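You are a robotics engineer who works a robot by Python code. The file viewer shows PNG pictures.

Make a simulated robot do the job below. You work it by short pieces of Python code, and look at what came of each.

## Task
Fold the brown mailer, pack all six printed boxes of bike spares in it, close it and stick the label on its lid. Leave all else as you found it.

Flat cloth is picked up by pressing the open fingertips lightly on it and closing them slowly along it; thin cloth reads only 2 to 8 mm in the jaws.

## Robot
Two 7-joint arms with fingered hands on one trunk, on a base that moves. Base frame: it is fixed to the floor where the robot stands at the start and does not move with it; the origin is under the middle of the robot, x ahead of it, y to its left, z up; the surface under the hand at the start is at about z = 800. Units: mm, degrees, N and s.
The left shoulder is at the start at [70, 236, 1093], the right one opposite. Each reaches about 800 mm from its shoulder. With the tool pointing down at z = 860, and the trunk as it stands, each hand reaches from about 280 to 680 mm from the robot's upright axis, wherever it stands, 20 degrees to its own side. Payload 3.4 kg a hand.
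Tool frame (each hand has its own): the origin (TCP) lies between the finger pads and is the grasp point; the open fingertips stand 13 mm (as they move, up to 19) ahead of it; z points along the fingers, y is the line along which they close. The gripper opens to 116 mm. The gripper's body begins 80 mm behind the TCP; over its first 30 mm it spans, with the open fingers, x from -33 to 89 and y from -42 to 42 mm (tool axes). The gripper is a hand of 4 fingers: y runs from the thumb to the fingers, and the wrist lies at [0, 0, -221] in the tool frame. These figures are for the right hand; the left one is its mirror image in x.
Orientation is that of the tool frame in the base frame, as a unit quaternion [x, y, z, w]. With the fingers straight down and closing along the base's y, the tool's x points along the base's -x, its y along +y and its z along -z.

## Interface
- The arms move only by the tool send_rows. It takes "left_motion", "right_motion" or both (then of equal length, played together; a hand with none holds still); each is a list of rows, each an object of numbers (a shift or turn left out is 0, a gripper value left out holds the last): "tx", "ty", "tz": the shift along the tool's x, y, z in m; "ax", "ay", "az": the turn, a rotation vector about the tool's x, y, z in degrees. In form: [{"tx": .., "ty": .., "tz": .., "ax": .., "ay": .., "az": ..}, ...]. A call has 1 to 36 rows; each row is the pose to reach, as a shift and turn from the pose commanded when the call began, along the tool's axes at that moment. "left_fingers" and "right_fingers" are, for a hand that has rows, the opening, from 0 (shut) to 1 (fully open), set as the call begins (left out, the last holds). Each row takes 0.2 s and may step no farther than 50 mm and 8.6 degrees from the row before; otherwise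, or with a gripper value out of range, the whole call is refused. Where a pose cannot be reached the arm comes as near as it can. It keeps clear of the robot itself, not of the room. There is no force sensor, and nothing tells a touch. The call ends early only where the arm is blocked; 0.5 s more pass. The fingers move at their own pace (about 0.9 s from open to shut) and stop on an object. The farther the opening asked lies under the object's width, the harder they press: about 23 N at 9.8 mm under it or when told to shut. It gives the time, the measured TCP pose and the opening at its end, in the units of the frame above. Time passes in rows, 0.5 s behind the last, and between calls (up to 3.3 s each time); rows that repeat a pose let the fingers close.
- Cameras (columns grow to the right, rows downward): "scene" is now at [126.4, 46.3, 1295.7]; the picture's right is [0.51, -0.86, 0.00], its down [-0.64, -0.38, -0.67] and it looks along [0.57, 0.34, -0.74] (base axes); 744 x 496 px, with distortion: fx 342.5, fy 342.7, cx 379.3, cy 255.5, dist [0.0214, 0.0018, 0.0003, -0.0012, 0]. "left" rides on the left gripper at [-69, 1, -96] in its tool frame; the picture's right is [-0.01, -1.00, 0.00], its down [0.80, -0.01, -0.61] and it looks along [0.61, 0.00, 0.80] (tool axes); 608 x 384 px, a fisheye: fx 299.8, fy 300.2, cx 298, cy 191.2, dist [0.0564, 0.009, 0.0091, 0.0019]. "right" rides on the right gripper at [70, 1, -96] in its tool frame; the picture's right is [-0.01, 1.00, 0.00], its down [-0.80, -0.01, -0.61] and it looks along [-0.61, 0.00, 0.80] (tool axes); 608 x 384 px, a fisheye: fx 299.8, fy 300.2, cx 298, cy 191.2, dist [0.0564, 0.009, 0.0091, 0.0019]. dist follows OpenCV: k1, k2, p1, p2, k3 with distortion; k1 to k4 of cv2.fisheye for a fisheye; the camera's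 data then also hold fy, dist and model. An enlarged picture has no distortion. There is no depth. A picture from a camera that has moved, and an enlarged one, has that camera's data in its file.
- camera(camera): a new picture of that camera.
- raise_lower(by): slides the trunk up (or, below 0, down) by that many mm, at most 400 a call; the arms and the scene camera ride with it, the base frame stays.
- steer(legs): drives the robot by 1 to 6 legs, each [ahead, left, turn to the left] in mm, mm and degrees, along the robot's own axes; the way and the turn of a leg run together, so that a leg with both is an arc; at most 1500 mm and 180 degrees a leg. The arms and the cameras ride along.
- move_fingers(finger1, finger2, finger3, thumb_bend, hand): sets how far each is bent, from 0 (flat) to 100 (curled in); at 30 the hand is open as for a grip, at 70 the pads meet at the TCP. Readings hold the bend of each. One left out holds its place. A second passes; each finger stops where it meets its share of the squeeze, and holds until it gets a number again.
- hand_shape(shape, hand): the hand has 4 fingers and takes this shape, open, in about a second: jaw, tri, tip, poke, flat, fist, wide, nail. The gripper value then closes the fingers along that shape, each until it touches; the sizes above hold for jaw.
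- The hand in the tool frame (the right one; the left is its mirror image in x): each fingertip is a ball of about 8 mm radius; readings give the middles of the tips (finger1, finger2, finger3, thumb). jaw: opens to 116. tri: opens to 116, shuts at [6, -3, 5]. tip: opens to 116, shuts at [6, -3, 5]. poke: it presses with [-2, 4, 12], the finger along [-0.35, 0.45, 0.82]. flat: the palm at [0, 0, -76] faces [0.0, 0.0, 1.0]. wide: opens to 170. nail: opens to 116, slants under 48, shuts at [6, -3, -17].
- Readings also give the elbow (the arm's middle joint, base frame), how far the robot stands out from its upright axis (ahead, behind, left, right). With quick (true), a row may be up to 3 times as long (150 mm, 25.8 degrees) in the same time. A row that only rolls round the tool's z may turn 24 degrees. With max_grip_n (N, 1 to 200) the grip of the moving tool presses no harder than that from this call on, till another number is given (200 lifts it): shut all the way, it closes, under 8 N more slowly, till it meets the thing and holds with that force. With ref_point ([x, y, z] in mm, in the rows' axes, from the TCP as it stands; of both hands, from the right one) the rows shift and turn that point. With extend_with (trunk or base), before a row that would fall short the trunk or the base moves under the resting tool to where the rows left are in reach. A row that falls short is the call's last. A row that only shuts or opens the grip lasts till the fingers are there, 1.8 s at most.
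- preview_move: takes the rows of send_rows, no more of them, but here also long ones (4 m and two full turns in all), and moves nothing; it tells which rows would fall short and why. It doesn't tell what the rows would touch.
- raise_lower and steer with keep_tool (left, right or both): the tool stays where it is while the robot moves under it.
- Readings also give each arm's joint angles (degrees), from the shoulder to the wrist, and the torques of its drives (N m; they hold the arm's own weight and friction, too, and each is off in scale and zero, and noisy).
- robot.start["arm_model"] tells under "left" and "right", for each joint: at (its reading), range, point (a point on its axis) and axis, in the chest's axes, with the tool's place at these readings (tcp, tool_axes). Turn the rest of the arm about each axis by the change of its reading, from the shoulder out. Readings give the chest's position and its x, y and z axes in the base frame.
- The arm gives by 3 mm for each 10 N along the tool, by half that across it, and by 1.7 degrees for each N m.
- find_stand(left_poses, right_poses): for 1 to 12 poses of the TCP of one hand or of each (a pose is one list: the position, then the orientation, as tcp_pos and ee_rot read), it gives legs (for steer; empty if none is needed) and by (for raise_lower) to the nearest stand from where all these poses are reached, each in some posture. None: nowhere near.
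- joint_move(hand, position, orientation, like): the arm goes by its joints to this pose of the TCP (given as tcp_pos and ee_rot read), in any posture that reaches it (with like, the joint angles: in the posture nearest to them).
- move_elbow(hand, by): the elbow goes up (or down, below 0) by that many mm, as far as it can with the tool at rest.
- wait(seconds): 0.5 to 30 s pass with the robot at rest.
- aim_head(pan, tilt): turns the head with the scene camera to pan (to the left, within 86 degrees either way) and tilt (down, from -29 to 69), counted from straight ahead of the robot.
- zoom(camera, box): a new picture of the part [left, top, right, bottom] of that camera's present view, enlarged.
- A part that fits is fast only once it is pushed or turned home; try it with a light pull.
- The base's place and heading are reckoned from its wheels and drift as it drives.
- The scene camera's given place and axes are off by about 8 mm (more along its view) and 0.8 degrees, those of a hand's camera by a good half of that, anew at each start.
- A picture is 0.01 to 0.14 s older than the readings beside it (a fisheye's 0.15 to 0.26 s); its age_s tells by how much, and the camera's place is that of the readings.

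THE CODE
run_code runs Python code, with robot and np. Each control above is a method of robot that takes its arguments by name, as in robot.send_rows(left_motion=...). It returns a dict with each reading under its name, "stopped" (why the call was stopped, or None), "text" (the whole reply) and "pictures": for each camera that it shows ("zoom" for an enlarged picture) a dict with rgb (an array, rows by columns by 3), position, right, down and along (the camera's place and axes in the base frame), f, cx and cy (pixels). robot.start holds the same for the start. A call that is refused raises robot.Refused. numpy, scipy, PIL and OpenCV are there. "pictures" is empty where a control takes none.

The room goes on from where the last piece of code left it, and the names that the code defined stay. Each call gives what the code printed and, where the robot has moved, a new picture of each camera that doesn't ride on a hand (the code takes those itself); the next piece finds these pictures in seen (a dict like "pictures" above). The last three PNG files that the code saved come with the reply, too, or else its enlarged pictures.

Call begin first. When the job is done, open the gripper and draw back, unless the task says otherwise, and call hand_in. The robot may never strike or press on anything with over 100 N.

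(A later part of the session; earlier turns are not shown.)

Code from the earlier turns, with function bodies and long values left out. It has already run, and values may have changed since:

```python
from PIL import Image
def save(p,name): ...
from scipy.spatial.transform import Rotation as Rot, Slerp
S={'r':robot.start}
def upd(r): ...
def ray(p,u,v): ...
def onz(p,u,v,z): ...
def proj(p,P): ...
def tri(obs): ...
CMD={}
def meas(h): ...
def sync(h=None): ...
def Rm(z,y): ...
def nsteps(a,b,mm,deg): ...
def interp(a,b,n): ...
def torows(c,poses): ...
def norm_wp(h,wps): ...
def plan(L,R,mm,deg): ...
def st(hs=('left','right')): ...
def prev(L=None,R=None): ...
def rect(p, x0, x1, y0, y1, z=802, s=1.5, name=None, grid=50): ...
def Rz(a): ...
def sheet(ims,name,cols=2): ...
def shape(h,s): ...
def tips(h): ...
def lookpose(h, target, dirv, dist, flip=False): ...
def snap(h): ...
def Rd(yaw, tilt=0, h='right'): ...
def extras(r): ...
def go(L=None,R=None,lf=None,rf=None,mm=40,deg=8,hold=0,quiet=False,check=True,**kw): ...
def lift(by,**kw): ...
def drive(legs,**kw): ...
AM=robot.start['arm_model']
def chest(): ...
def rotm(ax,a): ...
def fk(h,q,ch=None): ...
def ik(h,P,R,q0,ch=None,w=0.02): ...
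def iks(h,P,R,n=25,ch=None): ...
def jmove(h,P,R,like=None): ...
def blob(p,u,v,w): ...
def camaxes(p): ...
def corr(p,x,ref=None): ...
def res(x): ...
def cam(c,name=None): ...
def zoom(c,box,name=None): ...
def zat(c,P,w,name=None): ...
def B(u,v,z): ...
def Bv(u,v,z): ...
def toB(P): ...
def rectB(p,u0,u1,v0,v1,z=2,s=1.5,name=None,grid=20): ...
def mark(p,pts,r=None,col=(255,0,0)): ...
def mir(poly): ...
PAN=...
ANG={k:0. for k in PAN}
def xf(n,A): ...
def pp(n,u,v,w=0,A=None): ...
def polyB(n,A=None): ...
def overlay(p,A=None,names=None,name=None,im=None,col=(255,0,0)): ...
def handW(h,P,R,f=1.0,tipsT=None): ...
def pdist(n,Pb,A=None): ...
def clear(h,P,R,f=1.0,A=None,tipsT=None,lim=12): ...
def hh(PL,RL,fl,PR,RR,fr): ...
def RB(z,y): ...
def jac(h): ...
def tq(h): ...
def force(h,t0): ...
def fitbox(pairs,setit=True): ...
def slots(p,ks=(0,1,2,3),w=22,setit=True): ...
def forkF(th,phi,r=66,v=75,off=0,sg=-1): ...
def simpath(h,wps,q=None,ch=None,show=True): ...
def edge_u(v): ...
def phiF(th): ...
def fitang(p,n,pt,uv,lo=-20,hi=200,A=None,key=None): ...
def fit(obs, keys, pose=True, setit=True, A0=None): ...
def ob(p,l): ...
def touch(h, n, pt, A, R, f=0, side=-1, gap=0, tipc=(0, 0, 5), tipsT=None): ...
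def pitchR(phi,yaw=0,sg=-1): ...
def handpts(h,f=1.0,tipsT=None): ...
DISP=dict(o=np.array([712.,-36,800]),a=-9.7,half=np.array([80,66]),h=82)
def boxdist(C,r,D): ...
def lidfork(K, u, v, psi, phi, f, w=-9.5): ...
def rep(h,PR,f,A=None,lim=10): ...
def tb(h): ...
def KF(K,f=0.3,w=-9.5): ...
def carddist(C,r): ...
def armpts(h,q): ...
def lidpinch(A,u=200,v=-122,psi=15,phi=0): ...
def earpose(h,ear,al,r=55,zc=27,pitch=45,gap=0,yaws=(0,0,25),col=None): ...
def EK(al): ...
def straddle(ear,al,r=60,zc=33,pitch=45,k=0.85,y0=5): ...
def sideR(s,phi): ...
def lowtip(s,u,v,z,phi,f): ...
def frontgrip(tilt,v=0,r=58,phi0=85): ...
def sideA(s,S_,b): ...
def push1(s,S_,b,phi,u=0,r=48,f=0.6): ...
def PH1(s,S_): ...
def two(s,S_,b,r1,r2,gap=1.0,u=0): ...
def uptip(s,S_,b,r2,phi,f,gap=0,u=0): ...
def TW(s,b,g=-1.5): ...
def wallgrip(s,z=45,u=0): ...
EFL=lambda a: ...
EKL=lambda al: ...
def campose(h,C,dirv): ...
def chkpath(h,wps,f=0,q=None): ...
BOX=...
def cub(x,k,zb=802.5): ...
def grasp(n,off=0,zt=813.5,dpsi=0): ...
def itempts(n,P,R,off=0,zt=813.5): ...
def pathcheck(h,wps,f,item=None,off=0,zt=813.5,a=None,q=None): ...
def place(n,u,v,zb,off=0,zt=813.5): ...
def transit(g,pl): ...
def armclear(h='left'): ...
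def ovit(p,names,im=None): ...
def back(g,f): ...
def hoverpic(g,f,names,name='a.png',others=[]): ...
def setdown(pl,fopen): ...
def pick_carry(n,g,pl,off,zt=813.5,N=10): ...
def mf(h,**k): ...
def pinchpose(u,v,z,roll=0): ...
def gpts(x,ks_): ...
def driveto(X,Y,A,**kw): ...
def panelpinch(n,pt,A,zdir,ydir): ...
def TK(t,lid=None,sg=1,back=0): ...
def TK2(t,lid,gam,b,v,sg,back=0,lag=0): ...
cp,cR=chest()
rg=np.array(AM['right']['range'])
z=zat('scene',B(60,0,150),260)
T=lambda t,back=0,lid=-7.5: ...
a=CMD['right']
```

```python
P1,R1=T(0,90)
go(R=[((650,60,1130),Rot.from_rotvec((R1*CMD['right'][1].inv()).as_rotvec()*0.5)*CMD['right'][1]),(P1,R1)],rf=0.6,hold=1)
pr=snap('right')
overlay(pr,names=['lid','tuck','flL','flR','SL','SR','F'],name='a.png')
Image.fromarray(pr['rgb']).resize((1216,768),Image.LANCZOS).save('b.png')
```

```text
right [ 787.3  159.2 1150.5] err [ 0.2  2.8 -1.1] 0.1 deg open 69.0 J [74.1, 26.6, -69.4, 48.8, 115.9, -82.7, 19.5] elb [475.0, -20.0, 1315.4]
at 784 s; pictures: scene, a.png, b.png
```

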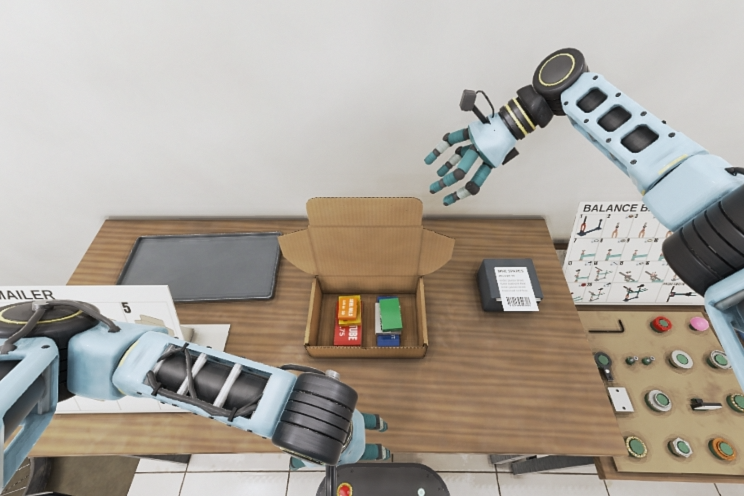

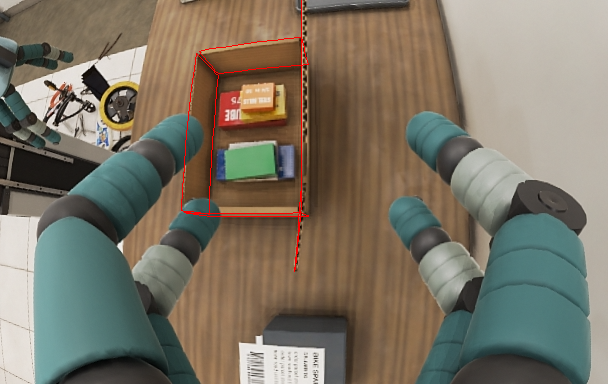

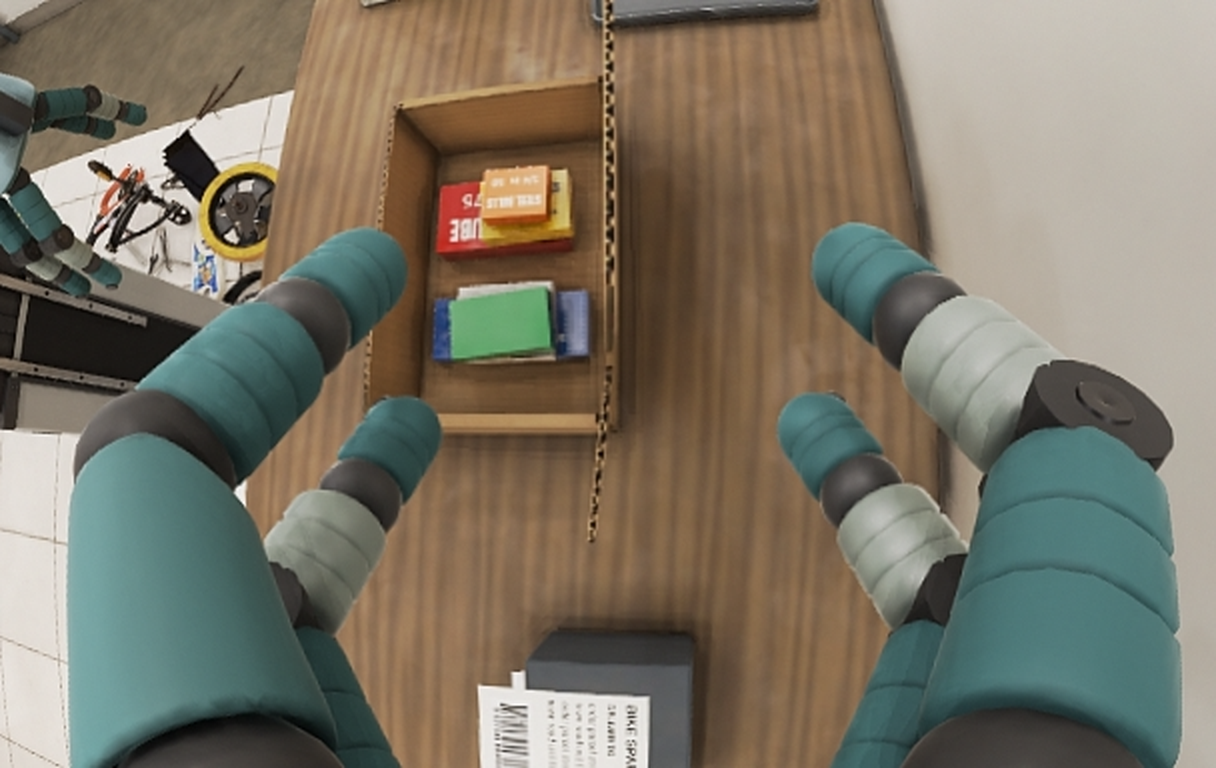

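```python
go(R=T(0),rf=0.4,mm=25,hold=1)
go(R=T(0),rf=0.0,hold=3)
t0=tq('right')
go(R=[T(t) for t in range(5,51,5)],hold=1)
print(force('right',t0))
z=zat('scene',B(60,0,150),300)
overlay(z,A={'tuck':50},names=['F','K','lid','tuck','flL','flR','SL','SR'],name='a.png')
```

```text
right [ 787.4  223.5 1088.9] err [-1.3  2.8  0.2] 0.1 deg open 46.3 J [69.6, 19.9, -73.9, 47.7, 115.6, -73.3, 19.1] elb [485.1, 12.0, 1289.1]
right [ 787.6  223.5 1088.6] err [-1.1  2.8 -0.1] 0.2 deg open 0.0 J [69.6, 20.1, -73.9, 48.0, 115.5, -73.2, 19.2] elb [484.8, 7.8, 1289.2]
right [ 748.7  228.6 1079.8] err [-1.2  1.2  2.7] 0.2 deg open 0.0 J [55.1, 47.9, -78.8, 101.1, 73.6, -22.0, 28.2] elb [383.1, -90.7, 1263.5]
[-5.  -2.2 -7.7]
at 792 s; pictures: scene, a.png
```

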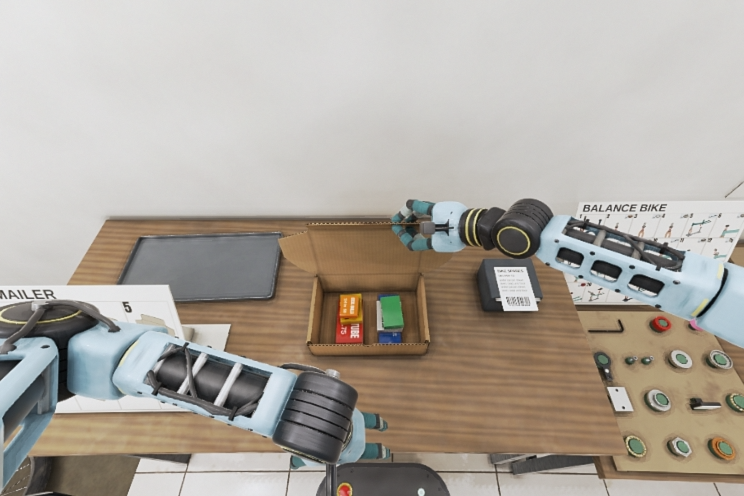

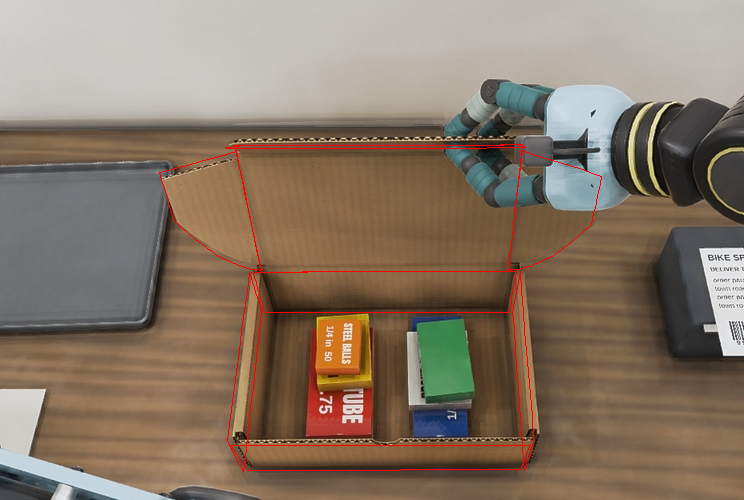

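```python
Image.fromarray(z['rgb']).resize((1488,1000),Image.LANCZOS).save('b.png')
pr=snap('right')
im=overlay(pr,A={'tuck':50},names=['lid','tuck','flL','flR','SL','SR','F']);im.resize((1216,768),Image.LANCZOS).save('c.png')
print(tb('right'),S['r']['chest position'])
```

```text
[[ 76.  -61.  294.1]
 [ 89.3 -88.1 271.1]
 [ 80.9 -88.2 263.6]
 [ 65.4 -61.8 286.8]] [224.1, 366.1, 1376.2]
at 792 s; pictures: scene, b.png, c.png
```

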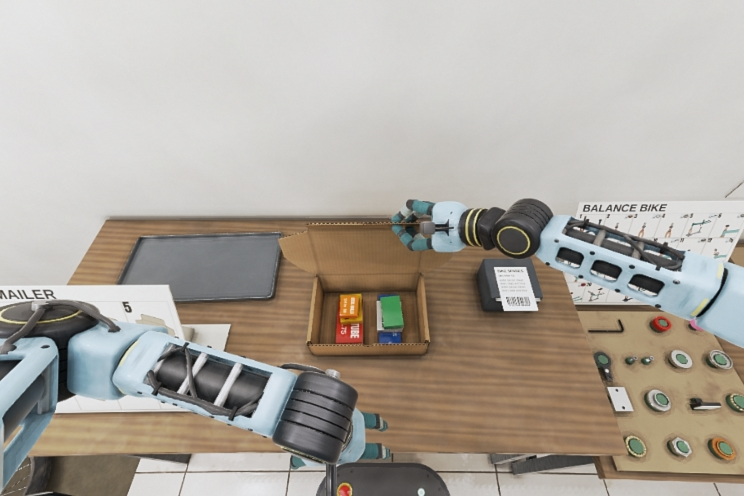

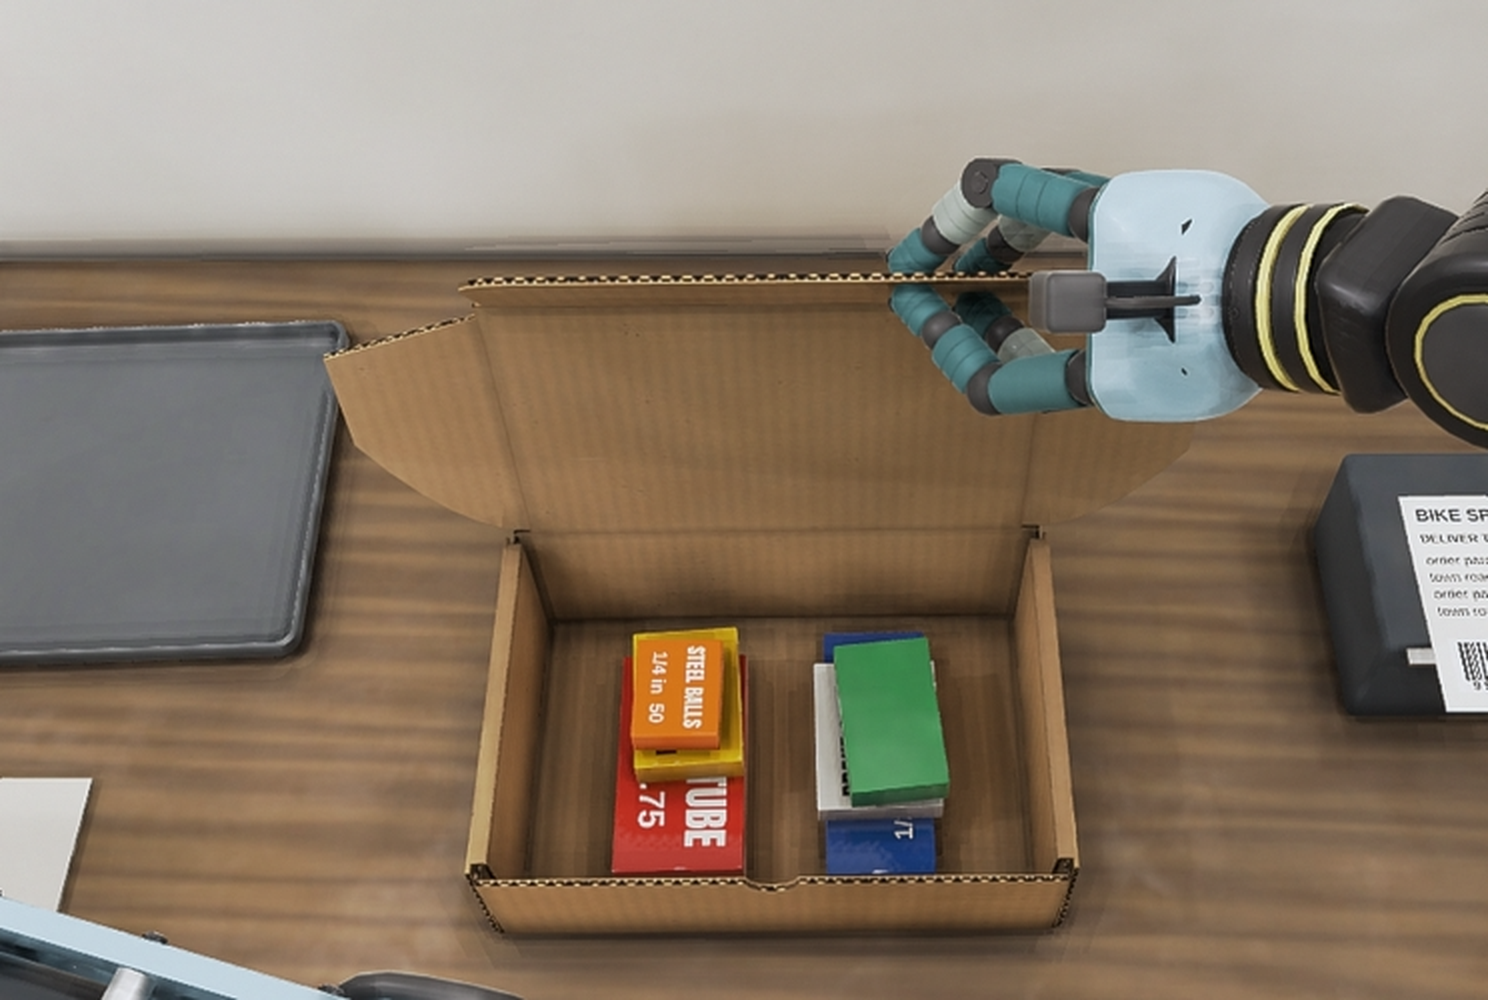

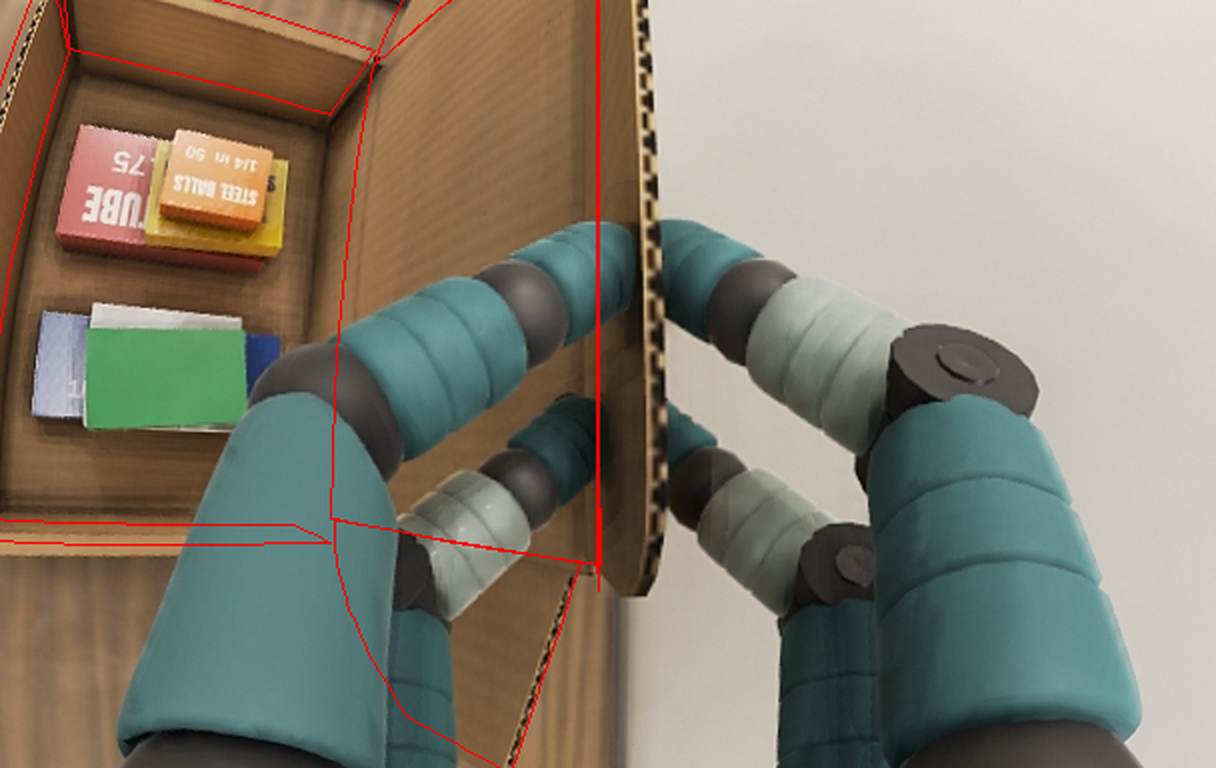

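```python
h2=lambda x,y:(x/2,y/2)
fit(ob(z,[('F',(-161.5,126.5),h2(472,880)),('F',(-161.5,-126.5),h2(1073,877)),('F',(-82.5,126.5,-1.5),h2(498,932)),('F',(-82.5,-126.5,-1.5),h2(1060,928)),('lid',(161.3,118.5),h2(519,531)),('lid',(161.3,-118.5),h2(1028,527)),('flL',(293,187.5),h2(327,355)),('flL',(233,187.5),h2(355,445)),('flL',(317,118.5),h2(474,317)),('flR',(233,-187.5),h2(1190,452)),('tuck',(378,114),h2(460,290))])+ob(pr,[('flR',(317,-118.5),h2(585,570)),('flR',(293,-187.5),h2(512,762)),('tuck',(378,-114),h2(638,594))]),['lid','tuck','F'],A0={'tuck':42})
overlay(z,names=['F','K','lid','tuck','flL','flR','SL','SR'],name='a.png')
Rk,tk=xf('tuck',ANG);print((tb('right')-tk)@Rk-[323.5,0,0])
```

```text
box [693.7 314. ] -8.91 {'lid': -4.3, 'tuck': 39.6, 'F': 85.9} res [1.9 2.7 3.6 5.5 5.1 5.2 3.8 2.1 3.3 6.1 3.9 2.2 7.4 4. ]
[[ 59.8 -59.3  -5.1]
 [ 33.6 -86.7  -2.7]
 [ 32.1 -86.6   8.4]
 [ 59.8 -60.    7.8]]
at 792 s; pictures: a.png
```

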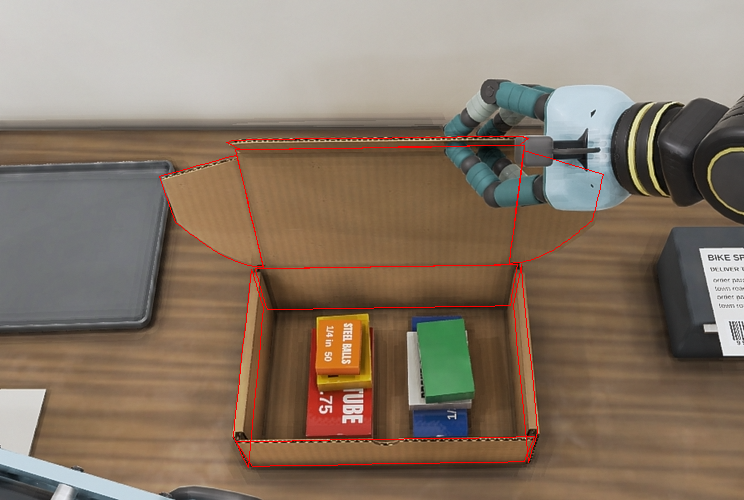

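```python
def rotabout(PR,pt,ax,deg):
    Q=Rot.from_rotvec(np.radians(deg)*np.array(ax)/np.linalg.norm(ax));return pt+Q.apply(PR[0]-pt),Q*PR[1]
cr=B(*pp('lid',323.5,0));vax=Rz(BOX['a']).apply([0,-1,0])
base=CMD['right'];tb0=ANG['tuck']
for d in (20,40,60,68):
    PR=rotabout(base,cr,vax,d);print(d,np.round(toB(PR[0])),rep('right',PR,0.03,{'tuck':tb0+d},lim=20))
go(R=[rotabout(base,cr,vax,d) for d in range(5,41,5)],hold=1)
z=zat('scene',B(60,0,150),300)
overlay(z,A={'tuck':tb0+40},names=['F','K','lid','tuck','flL','flR','SL','SR'],name='a.png')
pr=snap('right')
im=overlay(pr,A={'tuck':tb0+40},names=['lid','tuck','flL','flR','SL','SR','F']);im.resize((1216,768),Image.LANCZOS).save('c.png')
```

```text
20 [ 59. -77. 265.] ({'table': 224.9, 'tuck': (-5.8, 6)}, 'disp 203')
40 [ 53. -77. 249.] ({'table': 201.1, 'tuck': (-5.8, 6)}, 'disp 169')
60 [ 53. -77. 233.] ({'table': 152.2, 'lid': (16.1, 39), 'tuck': (-5.8, 6)}, 'disp 109')
68 [ 55. -77. 227.] ({'table': 124.8, 'lid': (13.5, 39), 'tuck': (-5.8, 6)}, 'disp 85')
right [ 733.4  231.3 1050.4] err [-1.1  1.5  0.9] 0.3 deg open 0.0 J [17.2, 39.1, -53.0, 95.6, 21.9, 8.1, 22.3] elb [302.1, -45.8, 1163.9]
at 795 s; pictures: scene, a.png, c.png
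```

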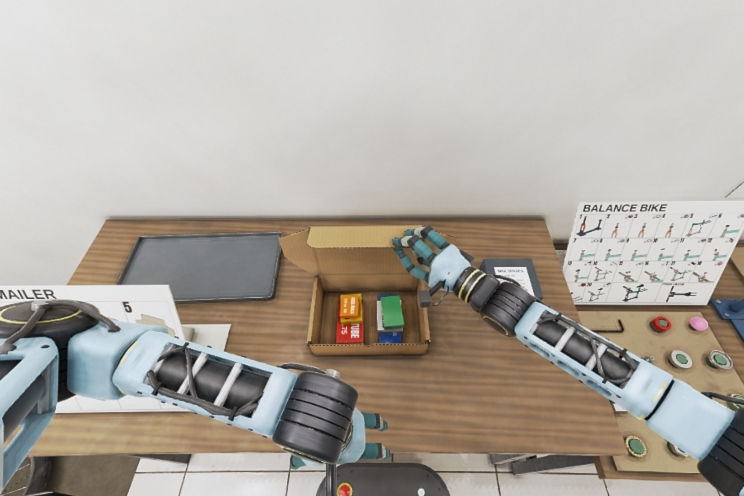

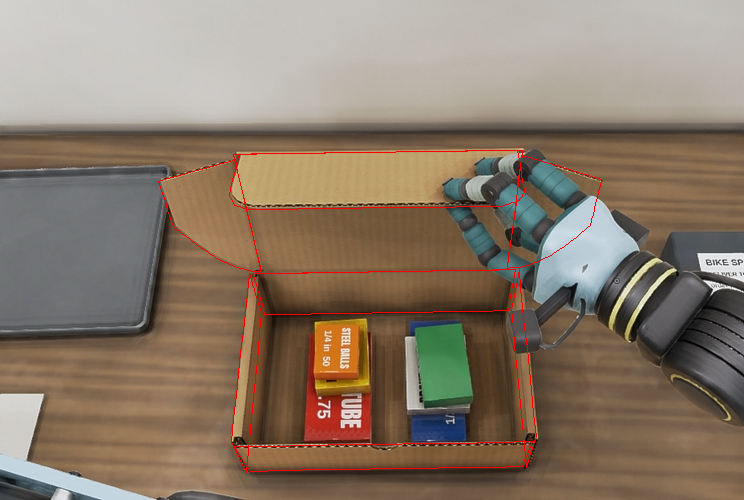

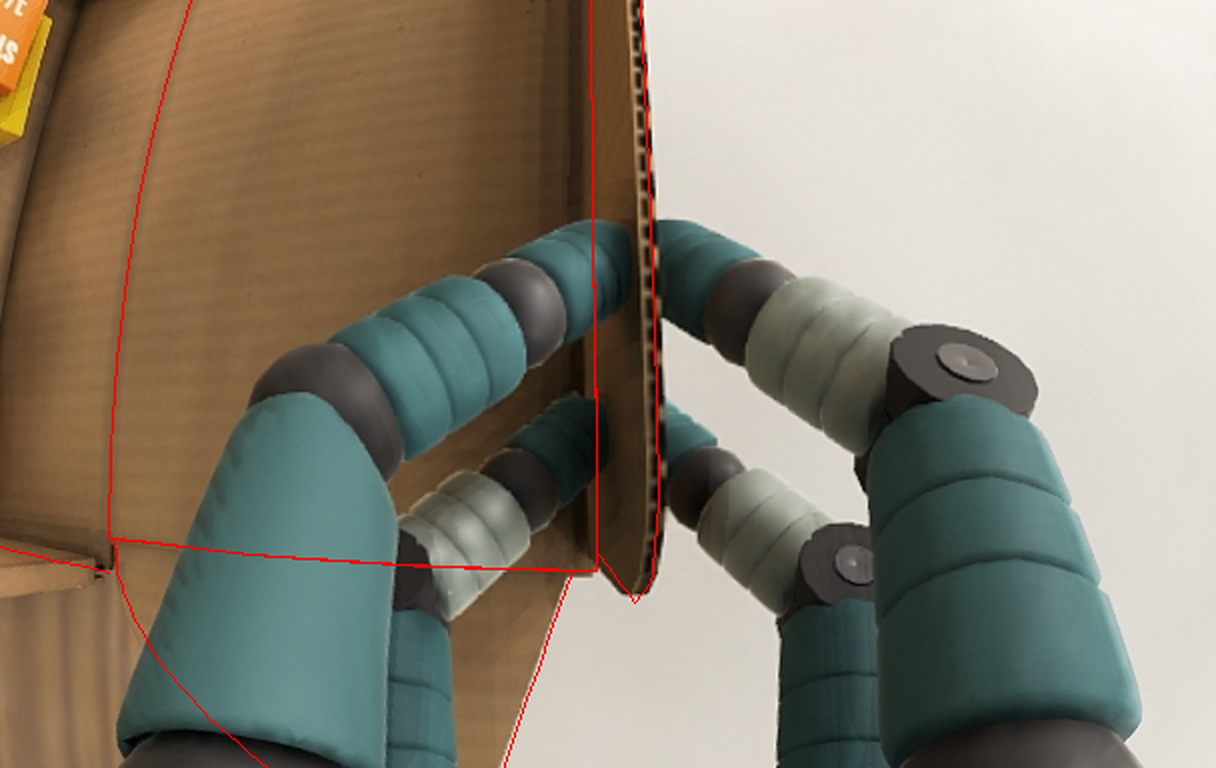

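```python
chkpath('right',[rotabout(base,cr,vax,d) for d in (50,60,72)],0)
q=np.array(S['r']['right_joint angles'],float)
for d in (50,60,72):
    q,e=ik('right',*rotabout(base,cr,vax,d),q);print(boxdist(*armpts('right',q),DISP))
go(R=[rotabout(base,cr,vax,d) for d in list(range(45,71,5))+[72]],hold=2)
z=zat('scene',B(60,0,150),300)
overlay(z,A={'tuck':tb0+72},names=['F','K','lid','tuck','flL','flR','SL','SR'],name='a.png')
pr=snap('right')
im=overlay(pr,A={'tuck':tb0+72},names=['lid','tuck','flL','flR','SL','SR','F']);im.resize((1216,768),Image.LANCZOS).save('c.png')
```

```text
[ 734.  230. 1041.] q [ 15.  34. -51.  87.  18.  20.  15.] e0.0 card 404
[ 735.  230. 1033.] q [ 15.  29. -51.  77.  14.  33.   9.] e0.0 card 405
[ 737.  229. 1024.] q [ 18.  22. -51.  61.  11.  50.   3.] e0.0 card 405
145.67344727730585
115.47697002314177
78.62265581798523
right [ 738.8  230.5 1022.6] err [ 1.5  1.1 -1.5] 0.5 deg open 0.0 J [17.4, 21.8, -50.2, 61.5, 9.4, 49.5, 4.0] elb [327.8, 24.5, 1131.3]
at 798 s; pictures: scene, a.png, c.png
```

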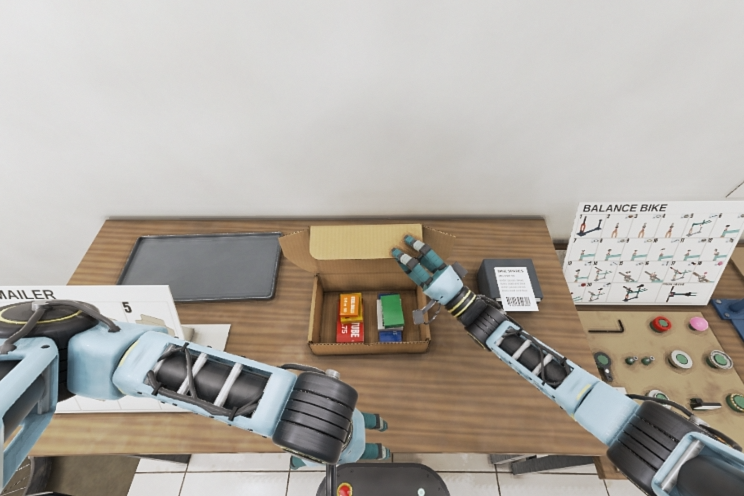

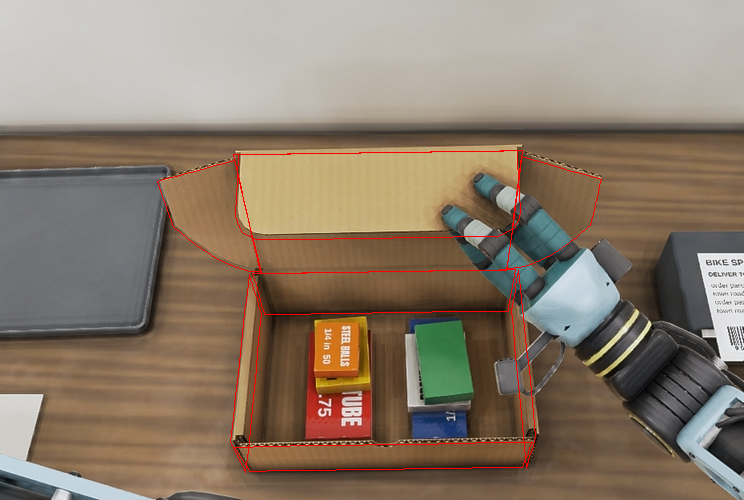

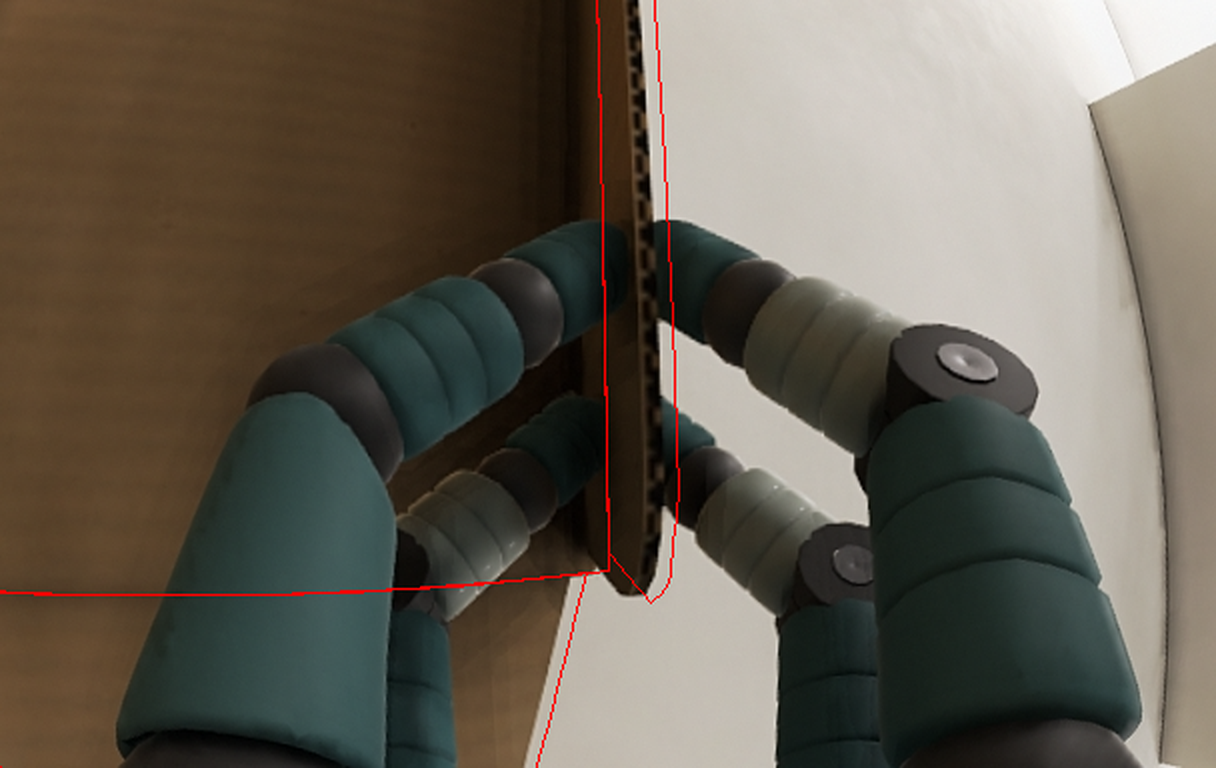

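```python
go(R=[rotabout(base,cr,vax,d) for d in (65,58,51,44,37,30)],hold=1)
go(R=CMD['right'],rf=0.4,hold=3)
P,R=CMD['right'];go(R=(P+R.apply([0,0,-130]),R),mm=30,hold=1)
z=zat('scene',B(60,0,150),280)
overlay(z,A={'tuck':70},names=['F','K','lid','tuck','flL','flR','SL','SR'],name='a.png')
Image.fromarray(z['rgb']).resize((1488,1000),Image.LANCZOS).save('b.png')
pr=snap('right')
im=overlay(pr,A={'tuck':70},names=['lid','tuck','flL','flR','SL','SR','F']);im.resize((1216,768),Image.LANCZOS).save('c.png')
```

```text
right [ 736.9  231.9 1057. ] err [ 0.4  2.4 -0.3] 0.3 deg open 0.0 J [23.6, 43.0, -57.7, 100.3, 26.0, -1.6, 31.0] elb [318.7, -61.1, 1179.9]
right [ 736.2  231.7 1057.5] err [-0.3  2.2  0.2] 0.3 deg open 46.7 J [23.3, 43.0, -57.4, 100.5, 25.9, -1.6, 30.9] elb [317.6, -63.4, 1182.8]
right [ 636.   153.9 1084.4] err [ 0.9  0.6 -1.4] 0.2 deg open 46.7 J [-3.8, 66.2, -37.2, 120.7, 28.3, 6.0, 31.2] elb [218.6, -117.3, 1245.7]
at 805 s; pictures: scene, a.png, b.png, c.png
```

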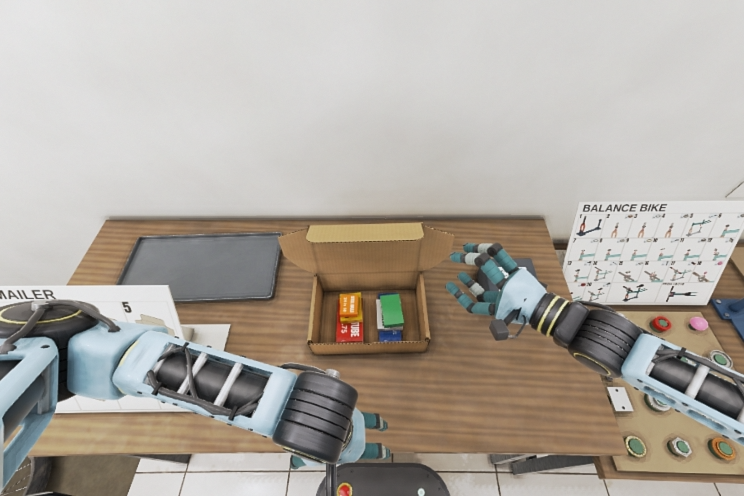

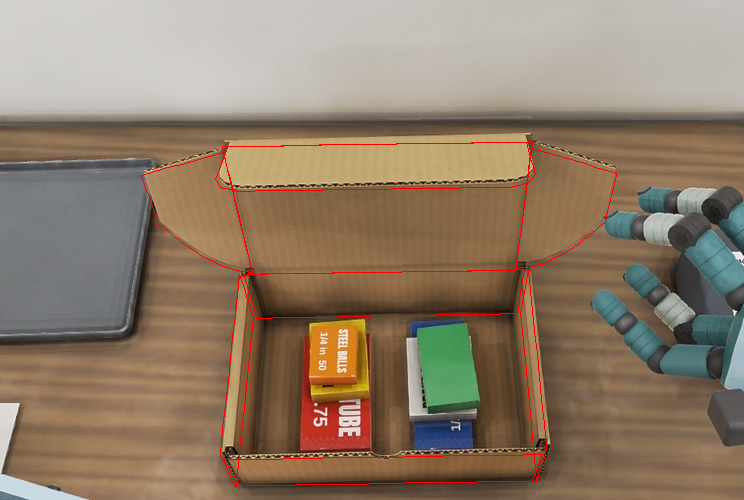

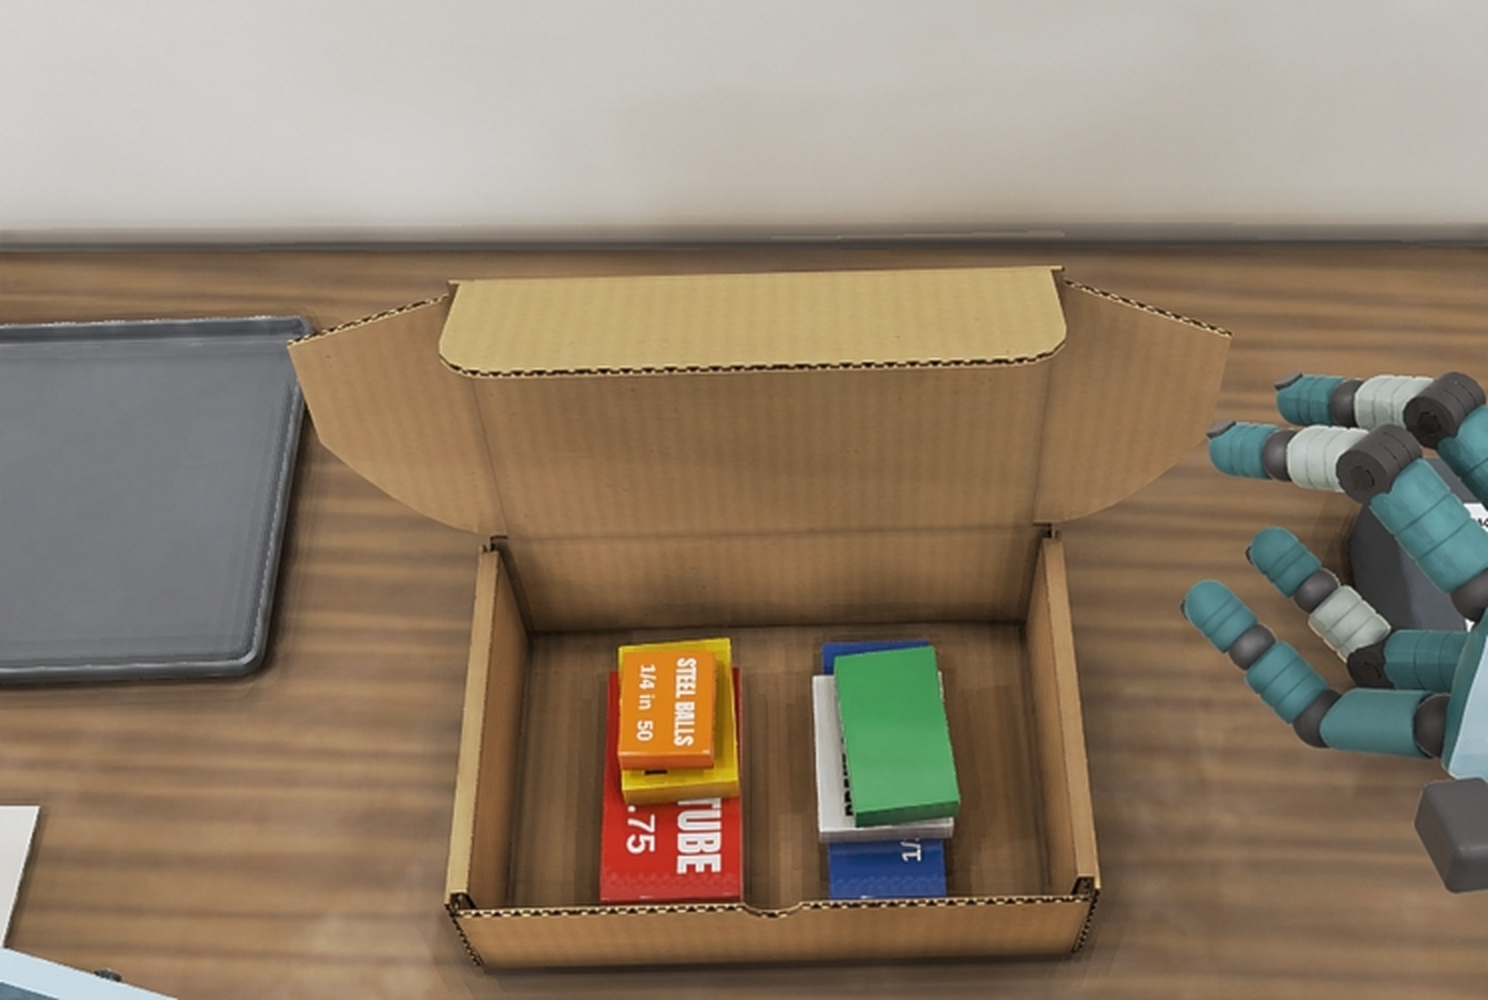

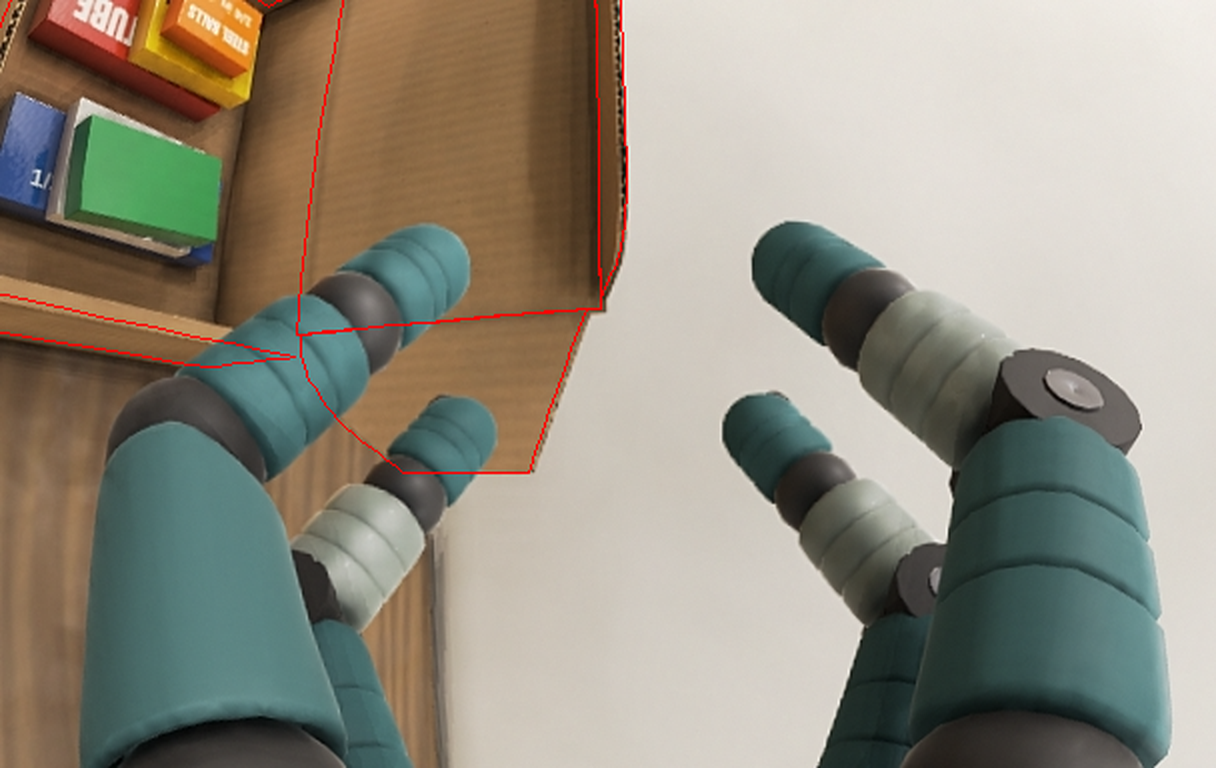

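```python
fit(ob(z,[('F',(-161.5,126.5),h2(449,911)),('F',(-161.5,-126.5),h2(1096,896)),('F',(-82.5,126.5,-1.5),h2(481,965)),('F',(-82.5,-126.5,-1.5),h2(1081,952)),('lid',(161.3,118.5),h2(499,538)),('lid',(161.3,-118.5),h2(1040,527)),('flL',(293,187.5),h2(290,343)),('flL',(233,187.5),h2(321,443)),('flL',(317,118.5),h2(450,297)),('flR',(233,-187.5),h2(1214,428)),('flR',(293,-187.5),h2(1230,333)),('flR',(317,-118.5),h2(1065,283)),('tuck',(397,0),h2(752,367))])+ob(pr,[('flR',(317,-118.5),h2(589,313)),('flR',(293,-187.5),h2(533,473)),('tuck',(378,-114),h2(620,258))]),['lid','tuck','F','flL','flR'],A0={'tuck':70})
def FL(h,f,lid,a=105,b=42,psi=40,sg=1,back=0,lead=0):
    s=1 if h=='left' else -1;n='flL' if s>0 else 'flR';g=np.radians(psi)
    zd=[-np.sin(g),-s*np.cos(g),0]
    P,R=panelpinch(n,(161.3+a,s*(118.5+b)),{n:f,'lid':lid},zd,[0,0,sg])
    if lead:
        _,R2=panelpinch(n,(161.3+a,s*(118.5+b)),{n:f+lead,'lid':lid},zd,[0,0,sg]);P=P+R.apply([0,0,5])-R2.apply([0,0,5]);R=R2
    return P+R.apply([0,0,-back]),R
cp,cR=chest()
path=[(f,ANG['lid']) for f in range(0,100,14)]+[(98,l) for l in range(5,50,10)]+[(98,50)]
for dz in (0,-100):
  ch=(cp+[0,0,dz],cR)
  for h in ('right','left'):
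   for psi in (25,40):
    for sg in (1,-1):
        sol=iks(h,*FL(h,*path[0],psi=psi,sg=sg),n=6,ch=ch);best=None
        for m,q,_ in sol[:3]:
            qs=[q];em=0
            for w in path[1:]:
                q,e=ik(h,*FL(h,*w,psi=psi,sg=sg),q,ch);em=max(em,e);qs.append(q)
            qs=np.array(qs);mm_=min((qs-rg[:,0]).min(),(rg[:,1]-qs).min())
            if em<2 and (best is None or mm_>best[0]): best=(mm_,qs[0],qs[7],qs[-1])
        print(dz,h,psi,sg,None if best is None else (round(best[0]),*[np.round(x) for x in best[1:]]))
```

```text
box [698.6 311.7] -8.43 {'lid': -4.2, 'tuck': 70.6, 'F': 85.2, 'flL': -0.2, 'flR': 3.9} res [2.7 2.9 3.  6.1 4.7 3.8 1.9 1.1 0.4 2.3 1.6 1.  1.5 1.  1.6 3.3]
0 right 25 1 None
0 right 25 -1 None
0 right 40 1 None
0 right 40 -1 None
0 left 25 1 None
0 left 25 -1 None
0 left 40 1 (2, array([ 62.,  26., -81.,  24., -45.,  78., -16.]), array([  91.,   25., -135.,  106.,   25.,  -65.,   36.]), array([  43.,    4., -145.,   58.,  -24., -108.,   70.]))
0 left 40 -1 None
-100 right 25 1 (2, array([ 65.,  28., -76.,  37., -38.,  80.,  -8.]), array([  85.,   25., -118.,  113.,   14.,  -85.,   25.]), array([  42.,    8., -125.,   66.,  -54., -113.,   49.]))
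-100 right 25 -1 None
-100 right 40 1 (2, array([  80.,   31., -102.,   49.,  -32.,   70.,   -1.]), array([ 107.,   17., -131.,  111.,   44.,  -66.,   30.]), array([  56.,   10., -135.,   87.,  -34., -113.,   50.]))
-100 right 40 -1 None
-100 left 25 1 (2, array([ 68.,  39., -89.,  41., -24.,  80., -13.]), array([  74.,   41., -109.,  120.,    5.,  -86.,   18.]), array([  39.,   20., -118.,   73.,  -62., -113.,   49.]))
-100 left 25 -1 None
-100 left 40 1 None
-100 left 40 -1 None
at 805 s; pictures: none, as the robot has not moved
```

```python
import time
def armpts2(h,q,ch):
    _,_,pts=fk(h,q,ch);C=[pts[1]+(pts[3]-pts[1])*s for s in np.linspace(0,1,6)]+[pts[3]+(pts[5]-pts[3])*s for s in np.linspace(0,1,9)]
    return np.array(C),np.r_[np.full(6,65.),np.linspace(65,42,9)]
def runpath(h,poses,ch,seeds):
    best=None
    for q in seeds:
        qs=[];em=0;cd=999;zl=9999
        for PR in poses:
            q,e=ik(h,*PR,q,ch);em=max(em,e);qs.append(q)
            if e>3: break
            C,r=armpts2(h,q,ch);cd=min(cd,carddist(C,r),boxdist(C,r,DISP));zl=min(zl,(C[:,2]-r).min())
        qs=np.array(qs);mm_=min((qs-rg[:,0]).min(),(rg[:,1]-qs).min())
        if em<2 and (best is None or mm_>best[0]): best=(round(mm_),round(cd),round(zl-800),qs)
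    return best
t=time.time()
fw=Rz(BOX['a']).apply([1,0,0])
for dz in (-180,-260):
 for dx in (0,-30,40):
  ch=(cp+[0,0,dz]+fw*dx,cR)
  for h in ('right','left'):
   for psi in (40,):
    for sg in (1,-1):
        poses=[FL(h,*w,psi=psi,sg=sg) for w in path]
        seeds=[s[1] for s in iks(h,*poses[0],n=5,ch=ch)[:2]]
        b=runpath(h,poses,ch,seeds)
        print(dz,dx,h,psi,sg,None if b is None else (b[:3],*[np.round(b[3][i]) for i in (0,7,-1)]))
print(time.time()-t)
```

```text
-180 0 right 40 1 None
-180 0 right 40 -1 None
-180 0 left 40 1 None
-180 0 left 40 -1 None
-180 -30 right 40 1 None
-180 -30 right 40 -1 None
-180 -30 left 40 1 None
-180 -30 left 40 -1 None
-180 40 right 40 1 None
-180 40 right 40 -1 None
-180 40 left 40 1 None
-180 40 left 40 -1 None
-260 0 right 40 1 None
-260 0 right 40 -1 None
-260 0 left 40 1 None
-260 0 left 40 -1 None
-260 -30 right 40 1 None
-260 -30 right 40 -1 None
-260 -30 left 40 1 None
-260 -30 left 40 -1 None
-260 40 right 40 1 None
-260 40 right 40 -1 None
-260 40 left 40 1 None
-260 40 left 40 -1 None
18.475003719329834
at 805 s; pictures: none, as the robot has not moved
```

```python
for dz in (-100,-200,-300):
  ch=(cp+[0,0,dz],cR)
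  for sg in (1,-1):
    for w in (path[0],(50,-4),path[7],(98,25),path[-1]):
        sol=iks('right',*FL('right',*w,psi=40,sg=sg),n=8,ch=ch)
        print(dz,sg,w,[(round(s[0]),np.round(s[1]).astype(int).tolist()) for s in sol[:1]+sol[-1:]])
print(FL('right',*path[-1],sg=1)[1].as_matrix(),FL('right',*path[-1],sg=1)[0])
```

```text
-100 1 (0, -4.21732337839707) [(45, [80, 31, -102, 49, -32, 70, -1]), (4, [81, -19, 104, 49, -56, -103, 148])]
-100 1 (50, -4) [(35, [65, 56, -84, 109, -119, 35, 109]), (22, [12, -1, -2, 109, 29, -85, -122])]
-100 1 (98, -4.21732337839707) [(26, [15, 3, -36, 111, -19, -88, -52]), (7, [4, -16, -24, 111, 147, 79, 110])]
-100 1 (98, 25) [(31, [-10, 11, -42, 113, -60, -53, -21]), (14, [-11, 9, -40, 113, 119, 52, 158])]
-100 1 (98, 50) [(42, [3, 19, -63, 87, -96, -70, 30]), (24, [28, 23, -96, 87, -71, -91, 33])]
-100 -1 (0, -4.21732337839707) [(34, [61, 29, -58, 49, 111, -81, 9]), (2, [56, 25, -45, 49, -81, 86, -170])]
-100 -1 (50, -4) [(35, [49, 54, -66, 109, -121, 42, -77]), (2, [13, -21, 11, 109, 15, -92, 41])]
-100 -1 (98, -4.21732337839707) [(24, [25, 14, -46, 111, -8, -91, 142]), (2, [82, 29, -105, 111, 31, -81, -170])]
-100 -1 (98, 25) [(31, [-11, 9, -40, 113, 119, 51, -23]), (2, [-29, -21, -22, 113, -67, -22, 135])]
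-100 -1 (98, 50) [(39, [-4, 16, -55, 87, 76, 64, 31]), (4, [-26, -19, -13, 87, 7, 38, 67])]
-200 1 (0, -4.21732337839707) [(42, [91, 37, -102, 59, -33, 73, 9]), (2, [100, -21, 119, 59, -73, -106, 148])]
-200 1 (50, -4) [(29, [83, 59, -87, 115, -106, 43, 110]), (12, [24, -9, 2, 115, 23, -103, -119])]
-200 1 (98, -4.21732337839707) [(13, [57, 26, -63, 116, 21, -102, -20]), (2, [70, 30, -75, 116, -149, 97, 170])]
-200 1 (98, 25) [(16, [-10, 2, -39, 128, 128, 60, 135]), (13, [74, 31, -109, 128, -9, -102, 20])]
-200 1 (98, 50) [(34, [-3, 22, -56, 110, -90, -63, 11]), (21, [35, 31, -96, 110, -65, -94, 18])]
-200 -1 (0, -4.21732337839707) [(14, [65, 31, -49, 59, -74, 89, -158]), (2, [54, 6, 2, 59, 57, -113, 18])]
-200 -1 (50, -4) [(29, [66, 58, -68, 115, -110, 51, -74]), (2, [25, -21, 10, 115, 12, -106, 49])]
-200 -1 (98, -4.21732337839707) [(18, [75, 31, -81, 116, -146, 95, -6]), (2, [16, -21, -24, 116, -34, -95, 104])]
-200 -1 (98, 25) [(16, [32, 31, -72, 128, 147, 90, -11]), (2, [106, 12, -135, 128, -162, 99, 52])]
-200 -1 (98, 50) [(34, [-4, 22, -55, 110, 89, 62, 11]), (3, [-3, 22, -56, 110, -90, -63, -169])]
-300 1 (0, -4.21732337839707) [(35, [100, 37, -99, 58, -33, 80, 18]), (2, [110, -21, 118, 58, -76, -113, 156])]
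-300 1 (50, -4) [(30, [99, 59, -88, 114, -91, 52, 108]), (2, [40, -2, -1, 114, 32, -113, -105])]
-300 1 (98, -4.21732337839707) [(5, [73, 24, -60, 114, 36, -110, -20]), (2, [35, -21, -23, 114, -30, -113, -77])]
-300 1 (98, 25) [(8, [-6, -15, -39, 136, 131, 68, 111]), (8, [1, -6, -40, 136, -46, -75, -62])]
-300 1 (98, 50) [(16, [-1, 22, -54, 128, -78, -63, -11]), (4, [-8, 16, -48, 128, 98, 55, 168])]
-300 -1 (0, -4.21732337839707) [(19, [83, 35, -64, 58, -59, 90, -153]), (2, [66, 14, -11, 58, 75, -113, 30])]
-300 -1 (50, -4) [(30, [83, 57, -70, 114, -97, 59, -73]), (2, [40, -2, -1, 114, 32, -113, 75])]
-300 -1 (98, -4.21732337839707) [(16, [91, 30, -78, 114, -129, 99, -8]), (2, [36, -21, -23, 114, -30, -113, 103])]
-300 -1 (98, 25) [(8, [25, 17, -53, 136, -32, -95, 142]), (2, [-12, -21, -38, 136, -51, -62, 106])]
-300 -1 (98, 50) [(17, [9, 27, -62, 127, 107, 72, -8]), (2, [-37, -21, -30, 127, 55, 13, 5])]
[[ 0.2  0.2  1. ]
 [ 0.1  1.  -0.2]
 [-1.   0.1  0.2]] [654.9 204.8 917.1]
at 805 s; pictures: none, as the robot has not moved
```

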